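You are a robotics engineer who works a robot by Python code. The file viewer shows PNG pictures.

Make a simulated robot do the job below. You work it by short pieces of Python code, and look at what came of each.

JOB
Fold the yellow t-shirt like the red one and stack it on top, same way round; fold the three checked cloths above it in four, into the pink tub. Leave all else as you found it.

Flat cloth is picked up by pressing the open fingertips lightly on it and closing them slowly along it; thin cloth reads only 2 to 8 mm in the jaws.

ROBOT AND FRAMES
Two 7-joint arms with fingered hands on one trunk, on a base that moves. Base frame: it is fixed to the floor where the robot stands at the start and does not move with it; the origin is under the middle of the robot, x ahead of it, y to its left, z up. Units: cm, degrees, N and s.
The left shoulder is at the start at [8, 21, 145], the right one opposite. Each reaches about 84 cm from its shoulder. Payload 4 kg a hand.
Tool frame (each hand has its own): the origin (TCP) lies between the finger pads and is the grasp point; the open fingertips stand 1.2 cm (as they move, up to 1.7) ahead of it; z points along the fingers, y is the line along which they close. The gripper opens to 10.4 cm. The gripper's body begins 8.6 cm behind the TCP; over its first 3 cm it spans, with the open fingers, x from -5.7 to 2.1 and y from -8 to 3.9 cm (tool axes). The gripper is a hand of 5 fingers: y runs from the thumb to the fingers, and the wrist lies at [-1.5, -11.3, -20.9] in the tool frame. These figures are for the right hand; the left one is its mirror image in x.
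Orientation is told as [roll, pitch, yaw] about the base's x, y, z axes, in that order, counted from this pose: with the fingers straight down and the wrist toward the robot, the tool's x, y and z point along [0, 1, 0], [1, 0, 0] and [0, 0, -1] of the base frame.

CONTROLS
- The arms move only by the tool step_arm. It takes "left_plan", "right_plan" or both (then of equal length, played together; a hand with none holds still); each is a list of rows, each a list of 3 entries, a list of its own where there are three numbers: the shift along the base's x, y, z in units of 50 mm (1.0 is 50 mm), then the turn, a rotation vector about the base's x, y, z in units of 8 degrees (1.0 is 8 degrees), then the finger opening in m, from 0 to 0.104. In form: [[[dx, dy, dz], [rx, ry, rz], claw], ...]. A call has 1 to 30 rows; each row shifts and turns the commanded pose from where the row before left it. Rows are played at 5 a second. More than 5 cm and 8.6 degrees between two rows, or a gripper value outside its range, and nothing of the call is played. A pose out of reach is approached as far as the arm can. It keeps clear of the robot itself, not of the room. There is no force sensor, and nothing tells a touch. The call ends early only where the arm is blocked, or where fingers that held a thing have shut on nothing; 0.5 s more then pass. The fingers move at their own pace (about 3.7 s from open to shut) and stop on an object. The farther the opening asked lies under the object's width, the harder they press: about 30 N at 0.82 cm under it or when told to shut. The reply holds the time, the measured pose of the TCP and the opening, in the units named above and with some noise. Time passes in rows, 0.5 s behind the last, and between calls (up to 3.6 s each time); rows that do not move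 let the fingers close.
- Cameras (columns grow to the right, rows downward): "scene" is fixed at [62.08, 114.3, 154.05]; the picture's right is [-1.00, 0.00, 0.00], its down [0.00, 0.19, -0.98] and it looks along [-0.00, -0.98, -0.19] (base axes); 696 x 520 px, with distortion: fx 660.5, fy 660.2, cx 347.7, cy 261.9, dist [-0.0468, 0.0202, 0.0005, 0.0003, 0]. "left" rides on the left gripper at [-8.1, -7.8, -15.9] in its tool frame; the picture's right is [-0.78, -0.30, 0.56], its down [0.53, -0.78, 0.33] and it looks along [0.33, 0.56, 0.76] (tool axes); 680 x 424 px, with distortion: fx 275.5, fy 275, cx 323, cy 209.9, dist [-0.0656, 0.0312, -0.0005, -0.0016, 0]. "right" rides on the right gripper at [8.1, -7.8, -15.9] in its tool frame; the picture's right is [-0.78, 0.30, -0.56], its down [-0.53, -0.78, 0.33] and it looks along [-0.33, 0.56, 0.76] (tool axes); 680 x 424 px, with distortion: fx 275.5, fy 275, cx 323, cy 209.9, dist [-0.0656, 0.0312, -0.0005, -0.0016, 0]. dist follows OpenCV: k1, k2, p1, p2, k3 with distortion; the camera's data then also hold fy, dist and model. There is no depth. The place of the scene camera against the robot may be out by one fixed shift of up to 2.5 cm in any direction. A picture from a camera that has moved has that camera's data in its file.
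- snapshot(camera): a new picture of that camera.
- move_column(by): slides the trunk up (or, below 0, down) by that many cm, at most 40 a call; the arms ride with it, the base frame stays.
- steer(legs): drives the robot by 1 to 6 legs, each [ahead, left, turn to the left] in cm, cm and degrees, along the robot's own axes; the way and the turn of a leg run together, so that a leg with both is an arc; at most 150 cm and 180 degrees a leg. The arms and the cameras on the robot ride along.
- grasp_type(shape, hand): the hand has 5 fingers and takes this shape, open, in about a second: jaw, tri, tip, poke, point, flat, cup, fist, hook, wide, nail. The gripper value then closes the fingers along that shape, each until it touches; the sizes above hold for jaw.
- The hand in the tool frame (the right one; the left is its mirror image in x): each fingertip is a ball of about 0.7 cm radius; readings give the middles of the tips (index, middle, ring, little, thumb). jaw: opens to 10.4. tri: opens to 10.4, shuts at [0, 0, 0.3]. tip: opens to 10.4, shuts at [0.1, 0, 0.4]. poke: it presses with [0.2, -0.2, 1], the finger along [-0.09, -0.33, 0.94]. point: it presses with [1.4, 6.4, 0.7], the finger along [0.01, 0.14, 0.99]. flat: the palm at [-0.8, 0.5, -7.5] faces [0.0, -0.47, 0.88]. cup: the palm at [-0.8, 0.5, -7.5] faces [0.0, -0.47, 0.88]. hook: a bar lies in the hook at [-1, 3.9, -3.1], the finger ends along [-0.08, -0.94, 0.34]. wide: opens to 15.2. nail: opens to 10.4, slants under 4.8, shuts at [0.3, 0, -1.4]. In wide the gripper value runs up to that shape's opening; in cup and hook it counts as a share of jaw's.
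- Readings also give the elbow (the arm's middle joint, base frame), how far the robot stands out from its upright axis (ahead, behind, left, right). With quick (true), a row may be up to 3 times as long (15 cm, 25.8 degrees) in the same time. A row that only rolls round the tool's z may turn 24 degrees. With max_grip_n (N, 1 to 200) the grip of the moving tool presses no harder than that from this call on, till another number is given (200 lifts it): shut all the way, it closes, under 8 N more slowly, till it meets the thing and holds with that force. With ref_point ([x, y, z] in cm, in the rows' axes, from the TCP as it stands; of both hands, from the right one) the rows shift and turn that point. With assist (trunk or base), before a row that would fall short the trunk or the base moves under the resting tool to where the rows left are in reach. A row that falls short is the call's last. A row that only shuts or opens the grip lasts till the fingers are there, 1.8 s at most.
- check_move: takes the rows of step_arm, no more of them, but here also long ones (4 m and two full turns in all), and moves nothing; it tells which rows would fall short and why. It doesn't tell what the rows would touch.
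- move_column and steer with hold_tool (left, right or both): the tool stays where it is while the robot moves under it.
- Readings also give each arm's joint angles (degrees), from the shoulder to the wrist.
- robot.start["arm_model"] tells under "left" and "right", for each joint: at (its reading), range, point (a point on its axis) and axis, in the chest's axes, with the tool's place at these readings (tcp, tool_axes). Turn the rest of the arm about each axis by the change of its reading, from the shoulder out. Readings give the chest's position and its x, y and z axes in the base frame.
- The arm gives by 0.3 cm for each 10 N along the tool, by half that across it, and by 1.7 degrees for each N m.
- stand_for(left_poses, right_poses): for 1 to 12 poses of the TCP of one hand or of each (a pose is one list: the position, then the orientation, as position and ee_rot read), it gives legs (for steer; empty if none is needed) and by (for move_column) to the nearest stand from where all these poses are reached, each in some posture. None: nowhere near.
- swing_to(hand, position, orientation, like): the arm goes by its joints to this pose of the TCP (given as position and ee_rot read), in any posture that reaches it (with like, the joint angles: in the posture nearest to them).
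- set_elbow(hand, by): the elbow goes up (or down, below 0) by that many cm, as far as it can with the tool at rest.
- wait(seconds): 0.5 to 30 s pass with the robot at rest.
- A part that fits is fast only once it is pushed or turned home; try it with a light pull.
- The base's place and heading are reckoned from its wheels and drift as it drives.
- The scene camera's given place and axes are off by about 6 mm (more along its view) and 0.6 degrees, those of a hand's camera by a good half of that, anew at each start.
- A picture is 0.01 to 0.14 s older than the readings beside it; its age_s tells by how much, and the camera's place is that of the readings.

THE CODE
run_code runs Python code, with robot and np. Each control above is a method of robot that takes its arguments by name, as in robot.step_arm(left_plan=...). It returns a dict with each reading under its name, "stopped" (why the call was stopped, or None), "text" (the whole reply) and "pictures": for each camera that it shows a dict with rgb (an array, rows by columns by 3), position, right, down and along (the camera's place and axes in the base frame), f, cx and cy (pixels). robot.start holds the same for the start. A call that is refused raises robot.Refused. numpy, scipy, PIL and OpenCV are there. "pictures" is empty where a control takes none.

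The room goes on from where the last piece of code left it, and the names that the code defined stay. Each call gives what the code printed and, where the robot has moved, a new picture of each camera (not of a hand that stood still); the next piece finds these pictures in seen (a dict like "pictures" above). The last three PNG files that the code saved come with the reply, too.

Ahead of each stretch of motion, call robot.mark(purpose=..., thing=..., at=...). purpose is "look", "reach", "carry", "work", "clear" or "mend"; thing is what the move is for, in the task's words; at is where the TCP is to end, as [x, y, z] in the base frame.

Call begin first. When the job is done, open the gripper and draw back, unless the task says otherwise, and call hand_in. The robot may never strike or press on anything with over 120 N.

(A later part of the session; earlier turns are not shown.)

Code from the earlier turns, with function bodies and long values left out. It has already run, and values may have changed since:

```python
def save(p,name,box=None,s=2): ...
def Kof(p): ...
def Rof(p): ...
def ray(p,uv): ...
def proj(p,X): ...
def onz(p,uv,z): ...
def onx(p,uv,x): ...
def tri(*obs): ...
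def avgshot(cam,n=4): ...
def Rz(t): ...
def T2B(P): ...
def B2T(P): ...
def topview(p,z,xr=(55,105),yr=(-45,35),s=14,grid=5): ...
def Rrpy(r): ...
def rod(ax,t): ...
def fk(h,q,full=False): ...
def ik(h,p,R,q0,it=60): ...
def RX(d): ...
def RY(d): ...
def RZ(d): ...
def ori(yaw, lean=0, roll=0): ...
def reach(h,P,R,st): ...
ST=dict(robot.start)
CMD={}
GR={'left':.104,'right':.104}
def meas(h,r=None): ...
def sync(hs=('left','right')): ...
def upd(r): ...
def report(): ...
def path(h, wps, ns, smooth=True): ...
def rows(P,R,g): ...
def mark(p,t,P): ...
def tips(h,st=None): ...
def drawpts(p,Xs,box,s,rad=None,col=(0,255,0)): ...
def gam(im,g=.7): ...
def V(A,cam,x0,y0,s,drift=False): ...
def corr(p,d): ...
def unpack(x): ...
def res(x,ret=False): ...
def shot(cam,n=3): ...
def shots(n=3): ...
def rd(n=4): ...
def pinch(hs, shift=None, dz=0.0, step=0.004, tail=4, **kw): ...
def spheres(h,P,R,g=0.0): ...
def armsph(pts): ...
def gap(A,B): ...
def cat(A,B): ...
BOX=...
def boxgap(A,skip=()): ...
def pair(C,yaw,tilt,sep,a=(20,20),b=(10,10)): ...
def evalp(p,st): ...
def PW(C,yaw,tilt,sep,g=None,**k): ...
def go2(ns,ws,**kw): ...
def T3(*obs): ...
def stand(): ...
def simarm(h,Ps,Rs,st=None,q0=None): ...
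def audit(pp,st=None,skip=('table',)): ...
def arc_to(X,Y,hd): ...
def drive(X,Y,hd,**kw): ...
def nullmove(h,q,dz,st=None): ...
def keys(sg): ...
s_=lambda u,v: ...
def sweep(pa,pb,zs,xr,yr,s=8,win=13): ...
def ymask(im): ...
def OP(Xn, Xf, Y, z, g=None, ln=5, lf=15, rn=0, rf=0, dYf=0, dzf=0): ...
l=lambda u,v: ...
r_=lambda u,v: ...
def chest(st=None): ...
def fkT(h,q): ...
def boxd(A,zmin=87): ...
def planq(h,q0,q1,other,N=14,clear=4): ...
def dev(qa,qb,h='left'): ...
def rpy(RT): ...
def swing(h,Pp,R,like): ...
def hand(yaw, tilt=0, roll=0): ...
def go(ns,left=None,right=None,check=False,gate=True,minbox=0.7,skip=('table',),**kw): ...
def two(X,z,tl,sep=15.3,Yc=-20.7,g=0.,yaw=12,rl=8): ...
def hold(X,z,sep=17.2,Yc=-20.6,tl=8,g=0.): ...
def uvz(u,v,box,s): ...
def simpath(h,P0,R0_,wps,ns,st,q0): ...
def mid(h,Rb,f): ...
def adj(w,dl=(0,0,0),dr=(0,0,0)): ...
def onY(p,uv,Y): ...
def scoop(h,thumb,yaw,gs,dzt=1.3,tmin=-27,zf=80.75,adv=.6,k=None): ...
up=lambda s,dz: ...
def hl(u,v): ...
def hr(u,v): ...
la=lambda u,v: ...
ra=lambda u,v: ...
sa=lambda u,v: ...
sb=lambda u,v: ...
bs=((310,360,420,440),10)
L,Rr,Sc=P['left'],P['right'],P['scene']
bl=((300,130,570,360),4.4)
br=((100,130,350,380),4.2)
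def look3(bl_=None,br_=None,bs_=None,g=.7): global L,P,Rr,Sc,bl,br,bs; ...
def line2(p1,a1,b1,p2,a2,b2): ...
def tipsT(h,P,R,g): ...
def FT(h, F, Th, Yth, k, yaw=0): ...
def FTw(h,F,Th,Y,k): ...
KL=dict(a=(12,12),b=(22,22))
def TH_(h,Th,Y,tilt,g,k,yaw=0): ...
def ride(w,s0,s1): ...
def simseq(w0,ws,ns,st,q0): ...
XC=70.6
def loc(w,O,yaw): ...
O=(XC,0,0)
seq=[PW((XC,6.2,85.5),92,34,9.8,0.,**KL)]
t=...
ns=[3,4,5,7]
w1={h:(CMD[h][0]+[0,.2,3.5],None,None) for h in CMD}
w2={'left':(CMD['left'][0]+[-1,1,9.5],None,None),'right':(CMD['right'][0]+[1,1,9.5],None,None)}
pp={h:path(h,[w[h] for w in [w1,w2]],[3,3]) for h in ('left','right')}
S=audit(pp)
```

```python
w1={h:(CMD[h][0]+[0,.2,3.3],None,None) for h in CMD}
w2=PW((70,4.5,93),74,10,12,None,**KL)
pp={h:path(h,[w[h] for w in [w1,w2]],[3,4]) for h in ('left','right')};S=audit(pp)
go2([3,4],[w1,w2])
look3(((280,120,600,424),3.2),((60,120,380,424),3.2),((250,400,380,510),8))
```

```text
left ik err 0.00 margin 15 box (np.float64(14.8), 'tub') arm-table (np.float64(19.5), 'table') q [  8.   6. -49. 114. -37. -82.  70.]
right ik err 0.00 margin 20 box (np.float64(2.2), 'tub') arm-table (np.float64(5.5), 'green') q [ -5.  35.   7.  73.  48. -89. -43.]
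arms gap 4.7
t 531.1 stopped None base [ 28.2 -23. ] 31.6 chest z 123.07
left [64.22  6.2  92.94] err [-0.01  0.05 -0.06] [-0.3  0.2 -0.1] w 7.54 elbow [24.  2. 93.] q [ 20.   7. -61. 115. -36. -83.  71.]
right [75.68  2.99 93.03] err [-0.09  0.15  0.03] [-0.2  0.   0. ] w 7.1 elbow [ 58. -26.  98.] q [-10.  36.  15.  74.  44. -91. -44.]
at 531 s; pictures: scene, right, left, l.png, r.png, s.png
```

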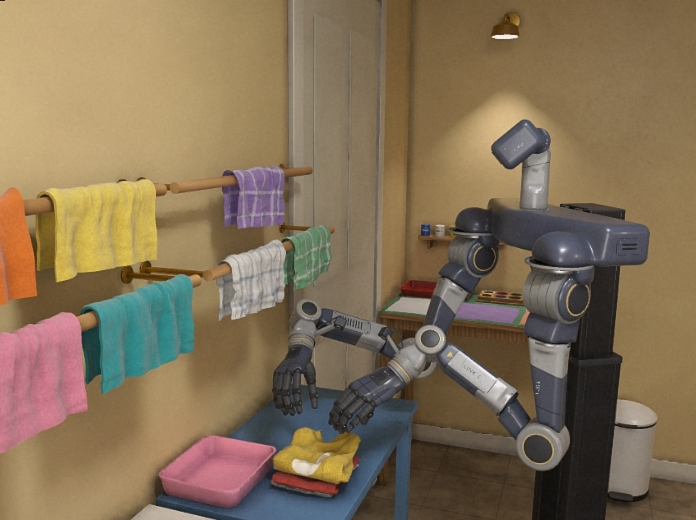

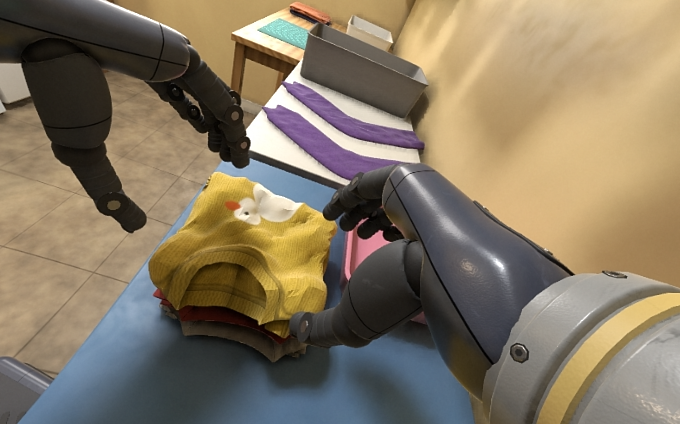

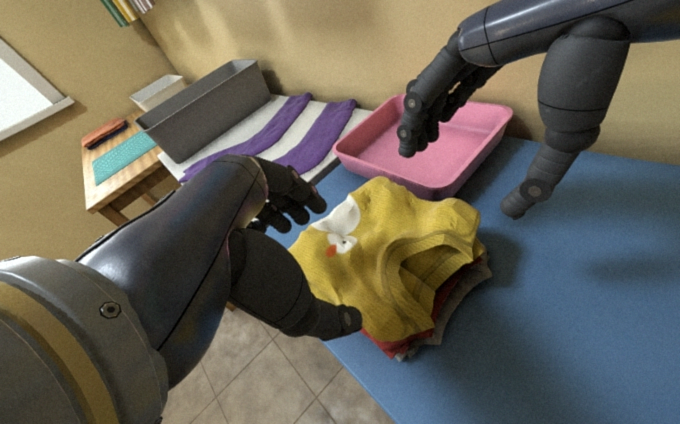

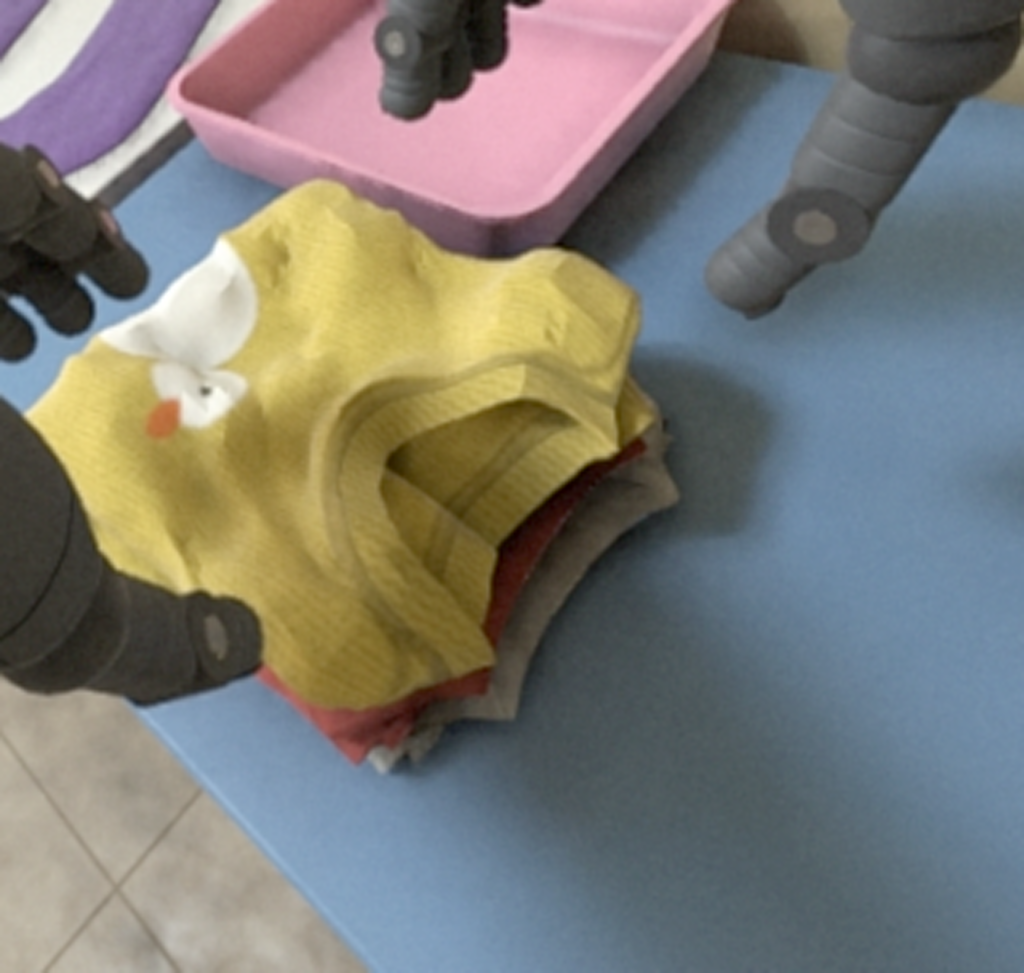

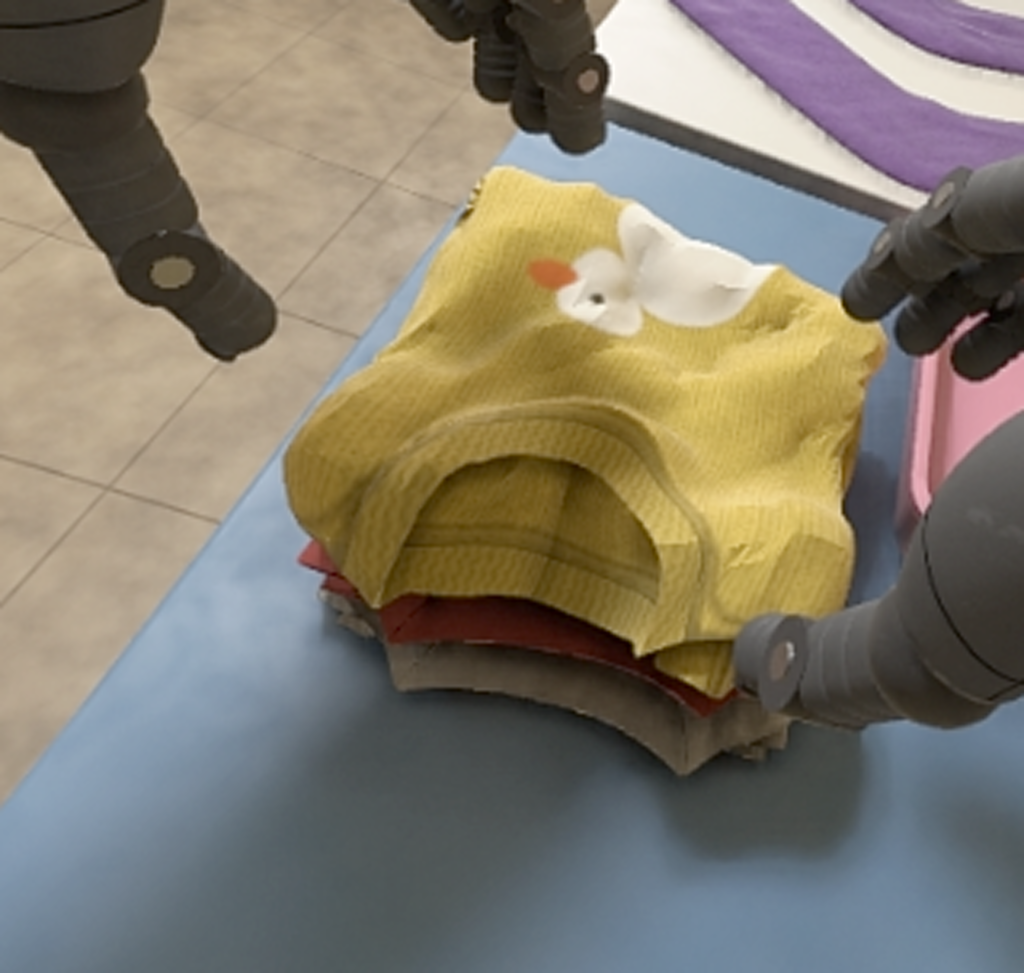

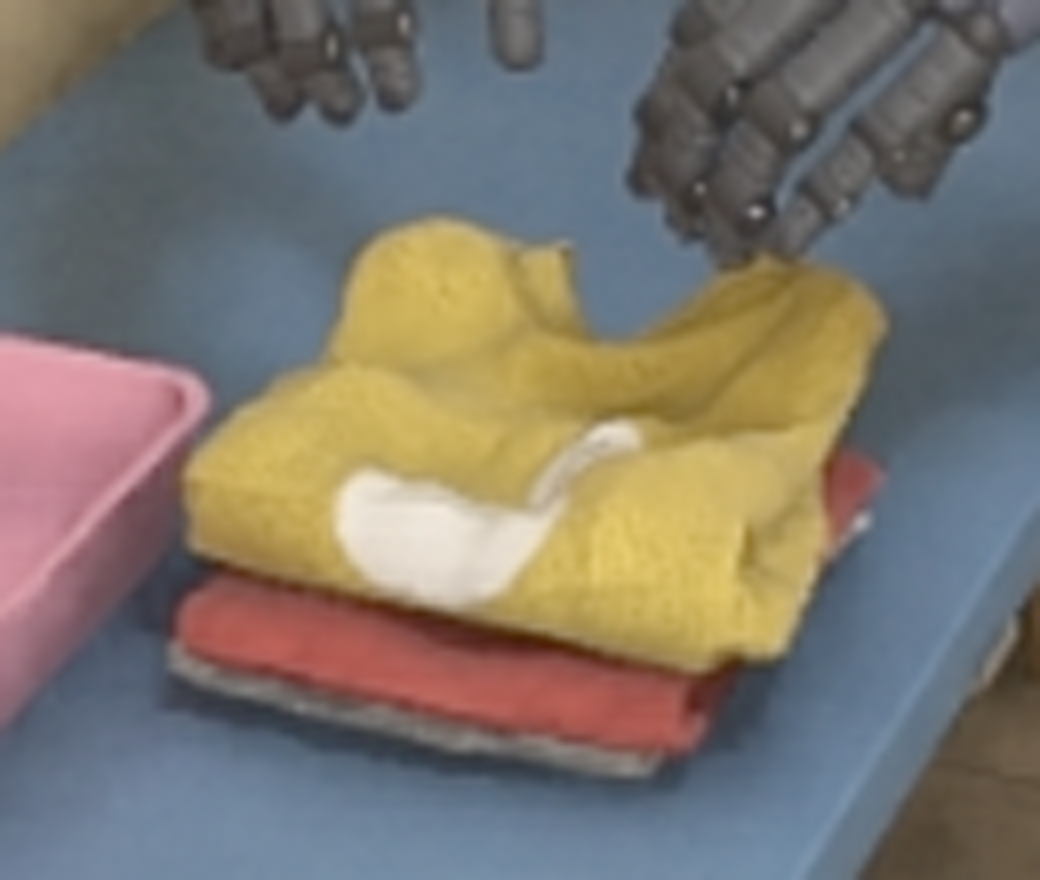

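```python
for n,a,b in [('neck tip near',(492,665),(378,605)),('neck tip far',(616,453),(637,655)),('collar low',(388,465),(500,457)),('eye',(206,391),(597,299)),('beak',(163,418),(552,274)),('print end',(222,240),(778,265)),('fold far',(325,182),(878,335)),('far shoulder',(560,250),(845,520)),('hem far',(655,425),(718,698)),('collar facet',(525,366),(662,543)),('grey tip far',(678,497),(683,775)),('grey tip near',(515,717),(398,688))]:
    print(n,T3((L,uvz(*a,*bl)),(Rr,uvz(*b,*br))))
for n,a,b in [('near shoulder',(288,450),(885,320)),('fold near top',(497,168),(740,520)),('fold far',(885,350),(187,480)),('near top',(345,385),(790,262))]:
    print(n,T3((Rr,uvz(*a,*br)),(Sc,uvz(*b,*bs))))
tv=[topview(p,86,(56,86),(-6,24),20,2) for p in (L,Rr)]
save(gam(np.hstack(tv),.8),'tv.png',None,1)
```

```text
neck tip near (array([66.5, -0.4, 85.6]), [0.13, 0.13])
neck tip far (array([72.9,  0.2, 86.1]), [0.08, 0.08])
collar low (array([68.1,  3.2, 88.6]), [0.23, 0.23])
eye (array([67.9, 11. , 86.2]), [0.09, 0.09])
beak (array([66.4, 11.2, 86.5]), [0.06, 0.06])
print end (array([73.4, 15.6, 86.1]), [0.14, 0.14])
fold far (array([77.7, 14.2, 85.9]), [0.04, 0.04])
far shoulder (array([77.1,  4.4, 88.1]), [0.28, 0.28])
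hem far (array([75.5,  0.4, 84.2]), [0.15, 0.15])
collar facet (array([72.7,  2.4, 88.4]), [0.15, 0.15])
grey tip far (array([75.6, -0.6, 80.9]), [0.05, 0.05])
grey tip near (array([67. , -0.5, 80.8]), [0.1, 0.1])
near shoulder (array([63.3,  2.2, 87.2]), [0.13, 0.13])
fold near top (array([63. , 14.3, 87.3]), [0.03, 0.03])
fold far (array([78.4, 14.4, 85.4]), [0.19, 0.19])
near top (array([64.9,  3.3, 89.2]), [0.79, 0.79])
at 531 s; pictures: tv.png
```

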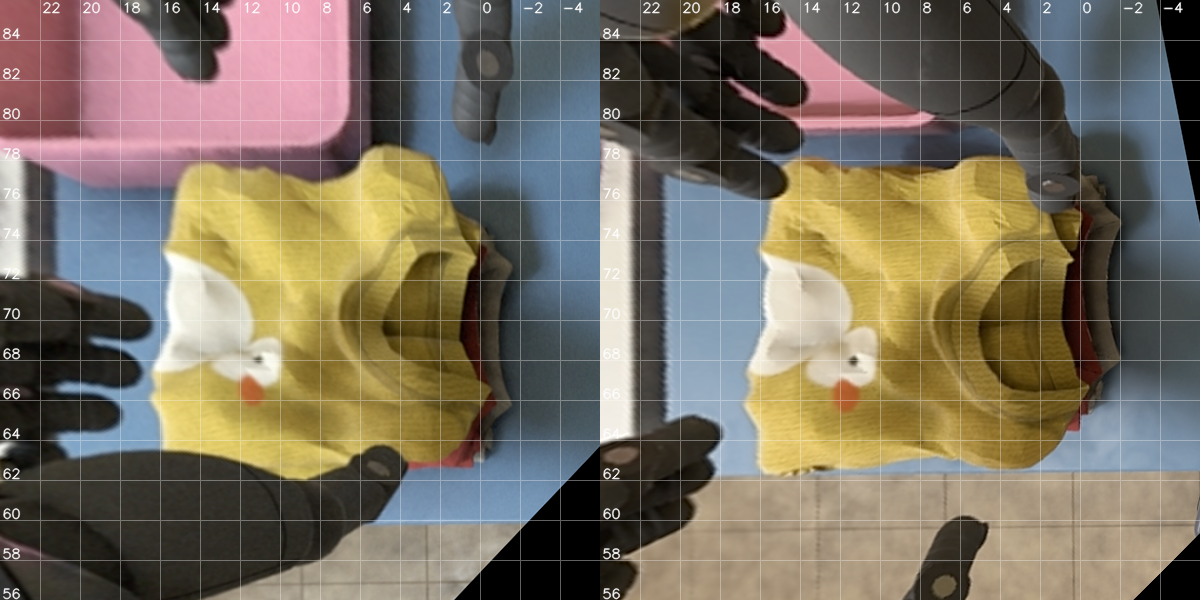

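```python
BOX['stack']=((62.3,-.8,80),(78.4,17.4,88))
Rflat=hand(3,28,0);print(Rflat@[0,-.47,.88])
wl=[((68.5,4.5,93.5),Rflat,None)]
wr=[((72,-8,97),mid('right',hand(25,25,10),.5),None),((68,-21,100),hand(25,25,10),None)]
wl=[((65.5,7,94),mid('left',Rflat,.5),None)]+wl
ns=[6,6]
pp={'left':path('left',wl,ns),'right':path('right',wr,ns)};S=audit(pp)
mark('reach','yellow t-shirt: pat flat',(68.5,4.5,93.5))
go(ns,left=wl,right=wr)
r=upd(robot.grasp_type(shape='flat',hand='left'));report()
t=np.array(ST['left_fingertips']);print(t,B2T(tips('left')).round(2))
look3(((0,0,680,424),1.5),((0,0,680,424),1.5),((240,340,420,520),5))
```

```text
[-1.84785749e-03 -9.68421076e-05 -9.97645516e-01]
left ik err 0.00 margin 29 box (np.float64(5.9), 'stack') arm-table (np.float64(20.2), 'stack') q [ 30.   1. -49. 112.  12. -49. -12.]
right ik err 1.69 margin 0 box (np.float64(2.8), 'green') arm-table (np.float64(5.5), 'green') q [ -6. -36.   9. 147.   7. -50.   8.]
arms gap 6.3
right hand would fall short: row 11, 12 (row 11: the arm would meet the robot's body; short by 1.2 cm and 3.0 degrees; the last pose is in reach with the trunk moved by 5.0 cm; with assist the robot looks for a place from which the rows are in reach)
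left fingertips at the last pose, as now bent (base frame): [[69.7, -20.9, 95.1], [70.2, -19.3, 95.1], [70.5, -17.6, 95.5], [70.5, -16.0, 96.8], [62.3, -18.0, 91.1]]
right fingertips at the last pose, as now bent (base frame): [[60.7, -41.9, 101.5], [61.1, -43.5, 101.3], [61.2, -45.2, 101.4], [61.0, -47.0, 102.5], [52.9, -43.1, 97.9]]
left ik err 0.00 margin 29 box (np.float64(5.9), 'stack') arm-table (np.float64(20.2), 'stack') q [ 30.   1. -49. 112.  12. -49. -12.]
right ik err 1.69 margin 0 box (np.float64(2.8), 'green') arm-table (np.float64(5.5), 'green') q [ -6. -36.   9. 147.   7. -50.   8.]
arms gap 6.3
Traceback (most recent call last):
  File "code207", line 9, in <module>
    go(ns,left=wl,right=wr)
    ~~^^^^^^^^^^^^^^^^^^^^^
  File "code66", line 9, in go
    if not t.startswith('every row is in reach'): print(t[:900]);audit(pp);raise RuntimeError('short')
                                                                           ^^^^^^^^^^^^^^^^^^^^^^^^^^^
RuntimeError: short
at 531 s; pictures: scene
```

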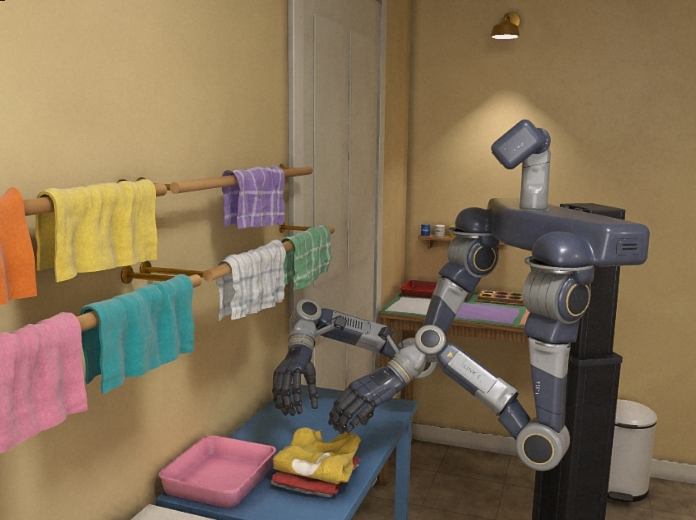

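```python
Rp=hand(48,22,14)
wr=[((76,-5,94.5),mid('right',Rp,.5),None),((77,-14,95),Rp,None)]
ns=[5,6]
pp={'left':path('left',wl,ns),'right':path('right',wr,ns)};S=audit(pp)
go(ns,left=wl,right=wr)
r=upd(robot.grasp_type(shape='flat',hand='left'));report()
t=np.array(ST['left_fingertips']);print(t,B2T(tips('left')).round(2))
look3(((0,0,680,424),1.5),((0,0,680,424),1.5),((240,340,420,520),5))
```

```text
left ik err 0.00 margin 29 box (np.float64(5.9), 'stack') arm-table (np.float64(20.2), 'stack') q [ 30.   1. -49. 112.  12. -49. -12.]
right ik err 0.00 margin 24 box (np.float64(2.9), 'green') arm-table (np.float64(5.5), 'green') q [ -1.   2.  21. 117.  43. -75. -29.]
arms gap 7.2
t 533.8 stopped None base [ 28.2 -23. ] 31.6 chest z 123.07
left [68.59  4.53 93.37] err [ 0.09  0.03 -0.13] [-0.   0.3  0. ] w 7.54 elbow [22. -1. 93.] q [ 28.   1. -46. 112.  13. -49. -12.]
right [ 77.   -13.84  95.08] err [-0.    0.16  0.08] [-0.1  0.1 -0.1] w 7.1 elbow [ 45. -37.  93.] q [ -6.   2.  25. 118.  42. -75. -28.]
t 534.7 stopped None base [ 28.2 -23. ] 31.6 chest z 123.07
left [68.6   4.53 93.43] err [ 0.1   0.03 -0.07] [-0.1  0.2  0.1] w 0.0 elbow [23. -1. 93.] q [ 28.   1. -46. 112.  13. -49. -12.]
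right [ 76.99 -13.88  95.02] err [-0.01  0.12  0.02] [-0.1  0.1  0. ] w 7.1 elbow [ 45. -37.  93.] q [ -6.   2.  25. 118.  42. -75. -28.]
[[-1.14  9.02 -1.69]
 [ 1.12 10.24 -1.59]
 [ 3.14  9.11 -1.77]
 [ 5.29  7.11 -3.17]
 [-4.61  5.4  -4.58]] [[7.5840e+01 3.7800e+00 9.9130e+01]
 [7.6840e+01 6.1000e+00 9.9610e+01]
 [7.5650e+01 8.0600e+00 9.9240e+01]
 [7.3120e+01 1.0070e+01 9.9540e+01]
 [7.1480e+01 7.0000e-02 1.0001e+02]]
at 535 s; pictures: scene, right, left, l.png, r.png, s.png
```

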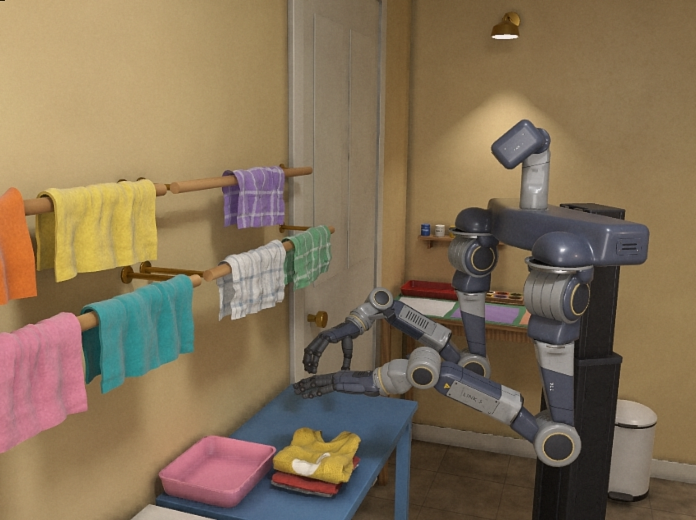

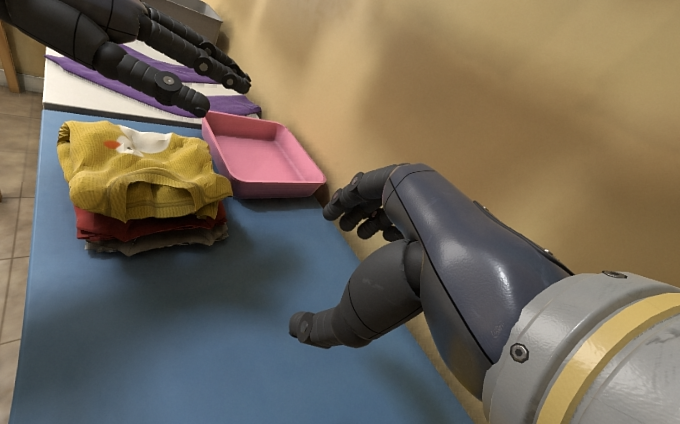

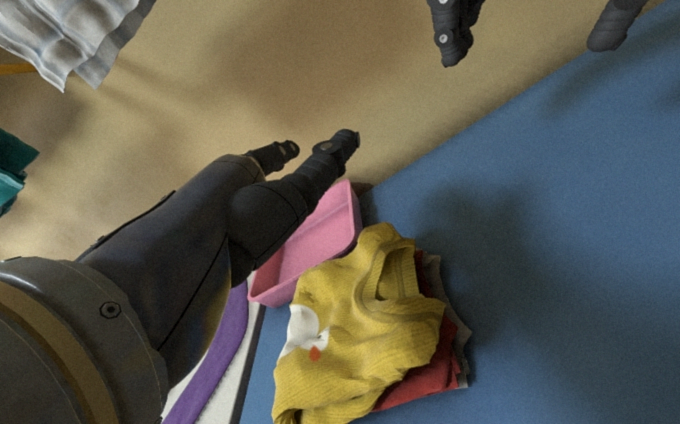

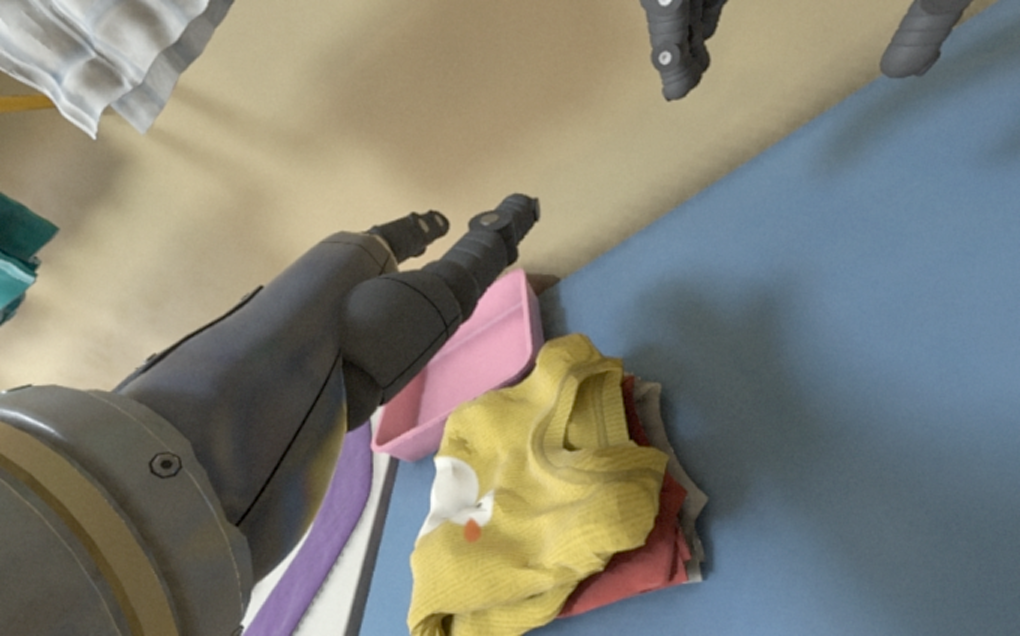

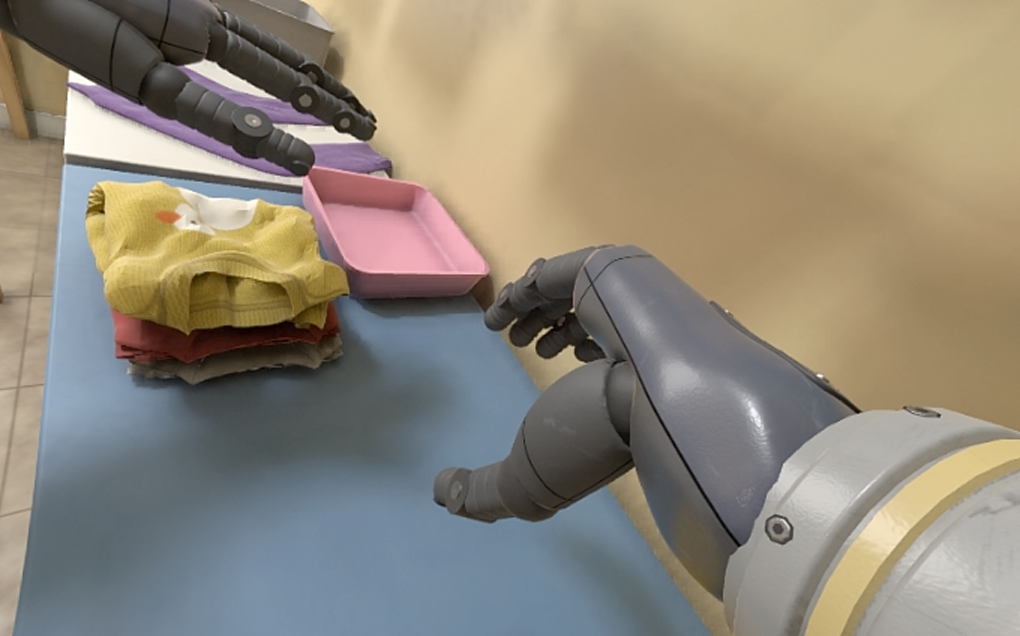

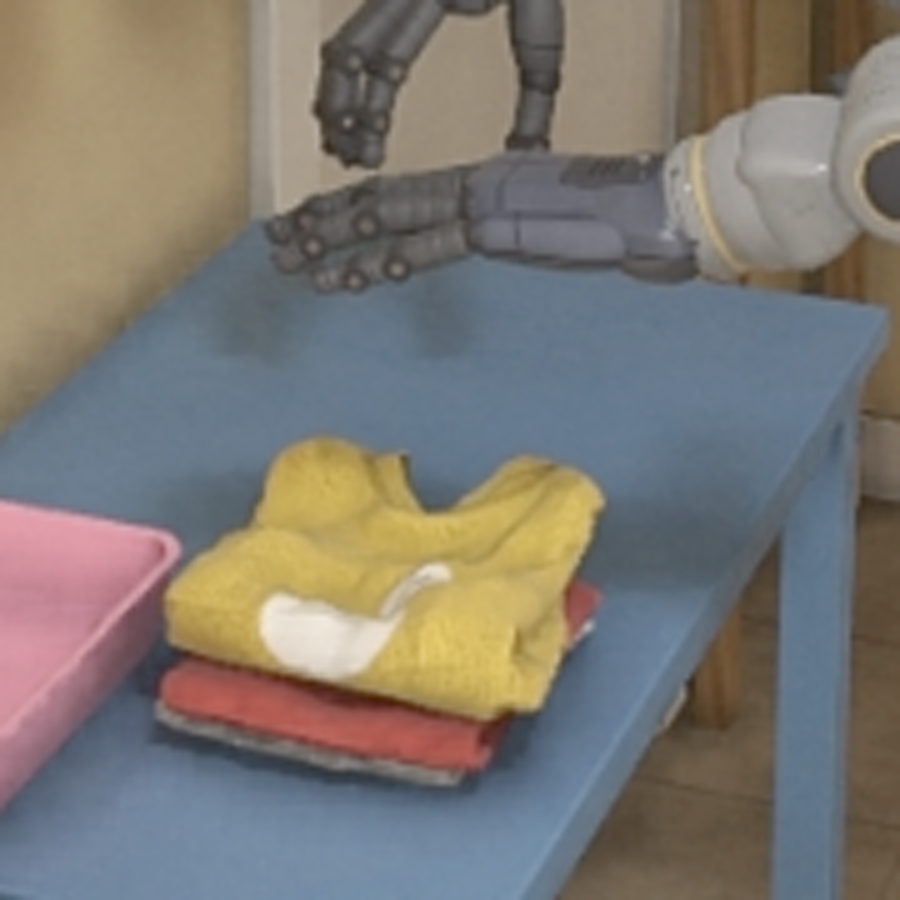

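```python
GR['left']=.104
Rf=hand(3,31,0)
mark('work','yellow t-shirt: pat flat',(70,2,79.3))
wl=[((70,2.0,85),Rf,.104),((70,2.0,79.3),Rf,.104)]
pp={'left':path('left',wl,[4,6])};S=audit(pp,skip=('table','stack'))
go([4,6],left=wl,skip=('table','stack'))
print(B2T(tips('left')).round(1).tolist())
look3(((200,100,600,424),2.5),((0,60,300,300),3.5),((250,400,380,510),8))
```

```text
left ik err 0.00 margin 35 box (np.float64(9.0), 'tub') arm-table (np.float64(12.6), 'stack') q [ 23.  -6. -42.  87.  27. -17. -34.]
t 537.1 stopped None base [ 28.2 -23. ] 31.6 chest z 123.07
left [70.06  2.02 79.23] err [ 0.06  0.02 -0.07] [-0.1  0.2 -0.2] w 0.0 elbow [20. -4. 94.] q [ 22.  -7. -40.  87.  28. -17. -34.]
right [ 77.   -13.88  95.06] err [0.   0.12 0.06] [-0.1  0.1  0. ] w 7.1 elbow [ 45. -37.  93.] q [ -6.   2.  25. 118.  42. -75. -28.]
[[77.1, 1.3, 85.8], [78.1, 3.6, 86.5], [77.0, 5.7, 86.2], [74.4, 7.6, 85.7], [72.8, -1.9, 86.2]]
at 545 s; pictures: scene, left, l.png, r.png, s.png
```

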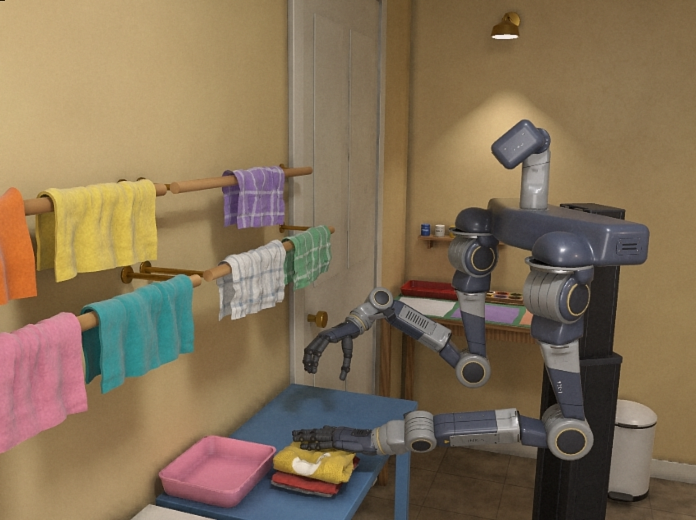

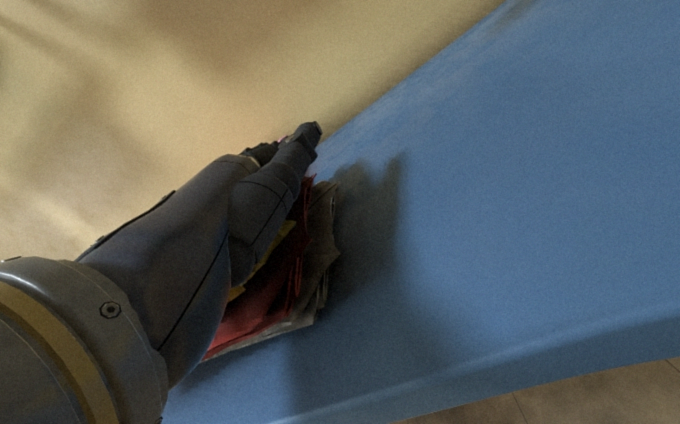

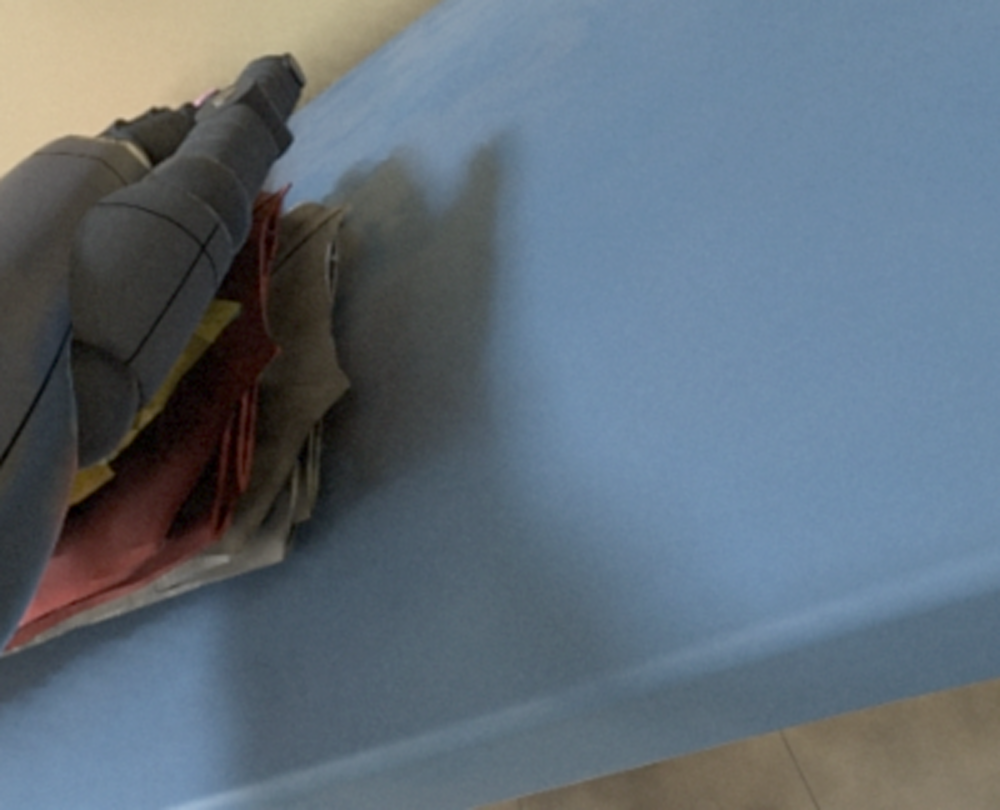

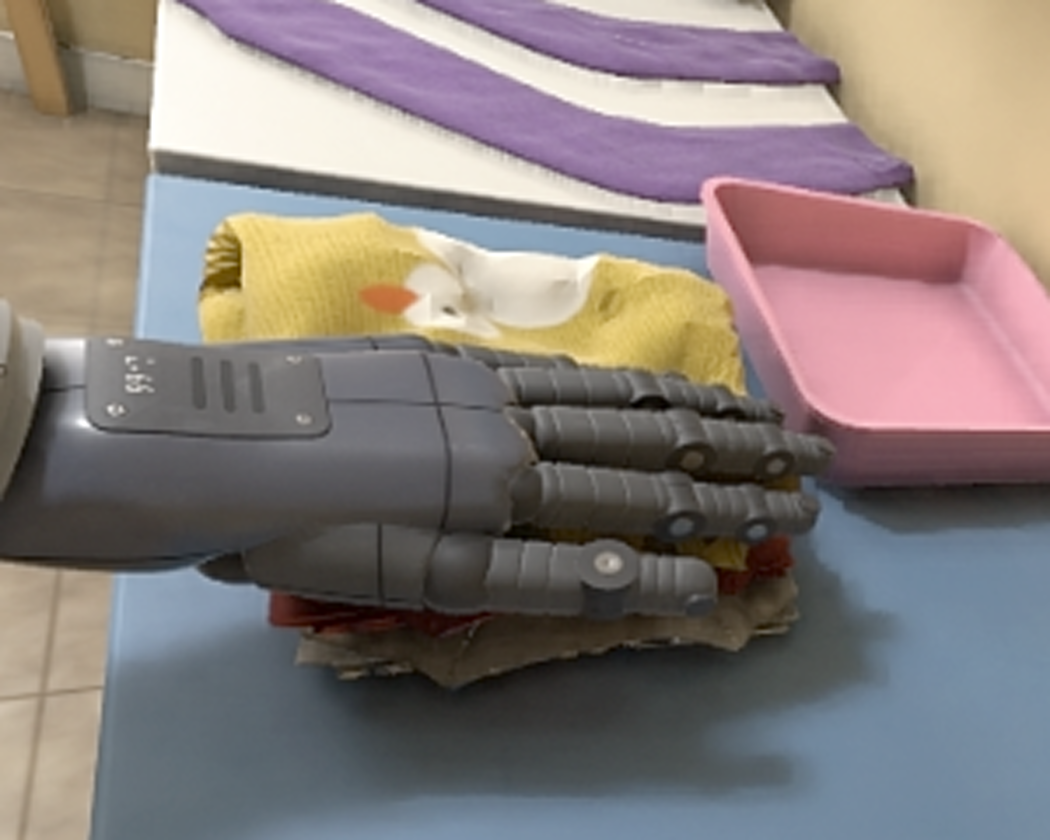

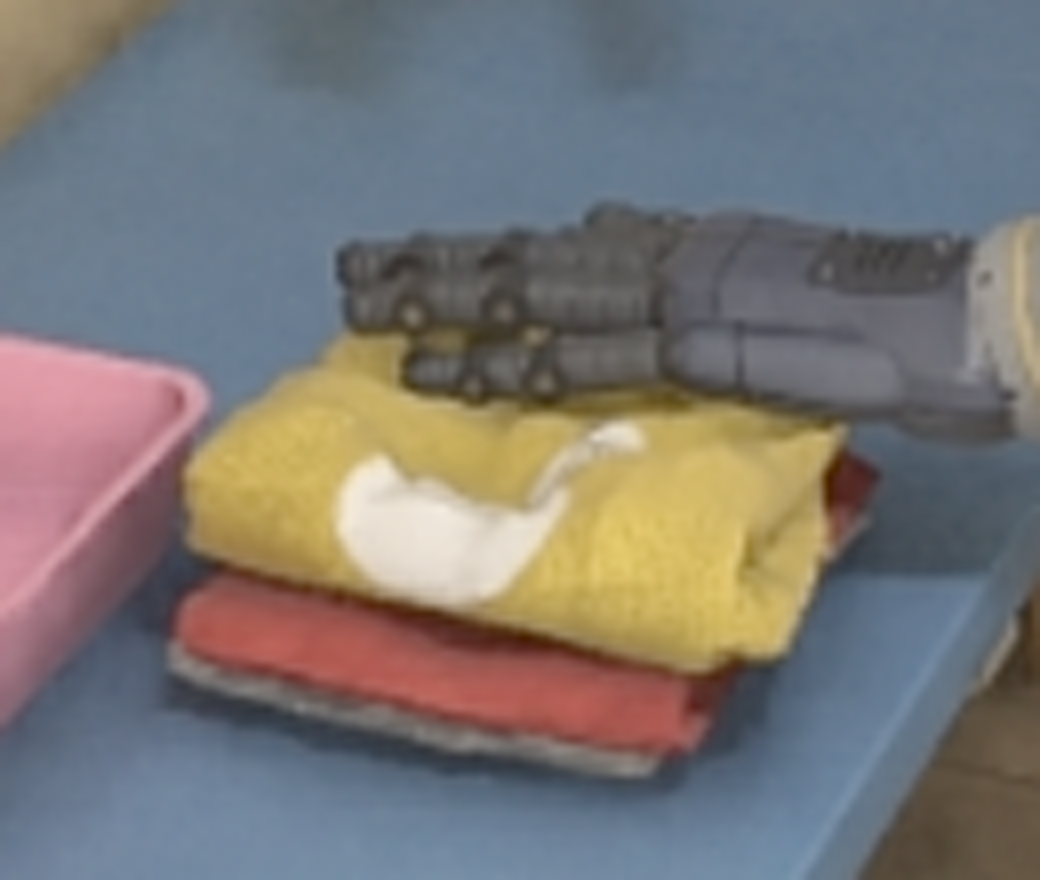

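```python
wl=[((70,2.0,78.3),None,None),((70,2.0,78.3),None,None),((69.8,3.0,83.0),None,None),((69.6,10.2,82.6),None,None),((69.6,10.8,78.2),None,None),((69.6,10.8,78.2),None,None),((69.6,10.8,83),None,None),((69,9,92),None,None)]
ns=[2,2,4,4,5,2,3,4]
pp={'left':path('left',wl,ns)};S=audit(pp,skip=('table','stack'))
go(ns,left=wl,skip=('table','stack'))
look3(((220,180,520,424),3.5),((30,90,270,290),4.5),((250,400,380,510),8))
```

```text
left ik err 0.00 margin 40 box (np.float64(9.0), 'tub') arm-table (np.float64(12.4), 'stack') q [ 24.   1. -33. 107.  27. -44. -27.]
t 556.1 stopped None base [ 28.2 -23. ] 31.6 chest z 123.12
left [69.06  9.05 91.89] err [ 0.06  0.05 -0.11] [-0.1  0.3 -0.1] w 0.0 elbow [23. -1. 93.] q [ 26.   1. -34. 107.  27. -44. -28.]
right [ 76.99 -13.88  95.06] err [-0.01  0.12  0.06] [-0.1  0.1  0. ] w 7.1 elbow [ 45. -37.  93.] q [ -6.   2.  25. 118.  42. -75. -28.]
at 556 s; pictures: scene, left, l.png, r.png, s.png
```

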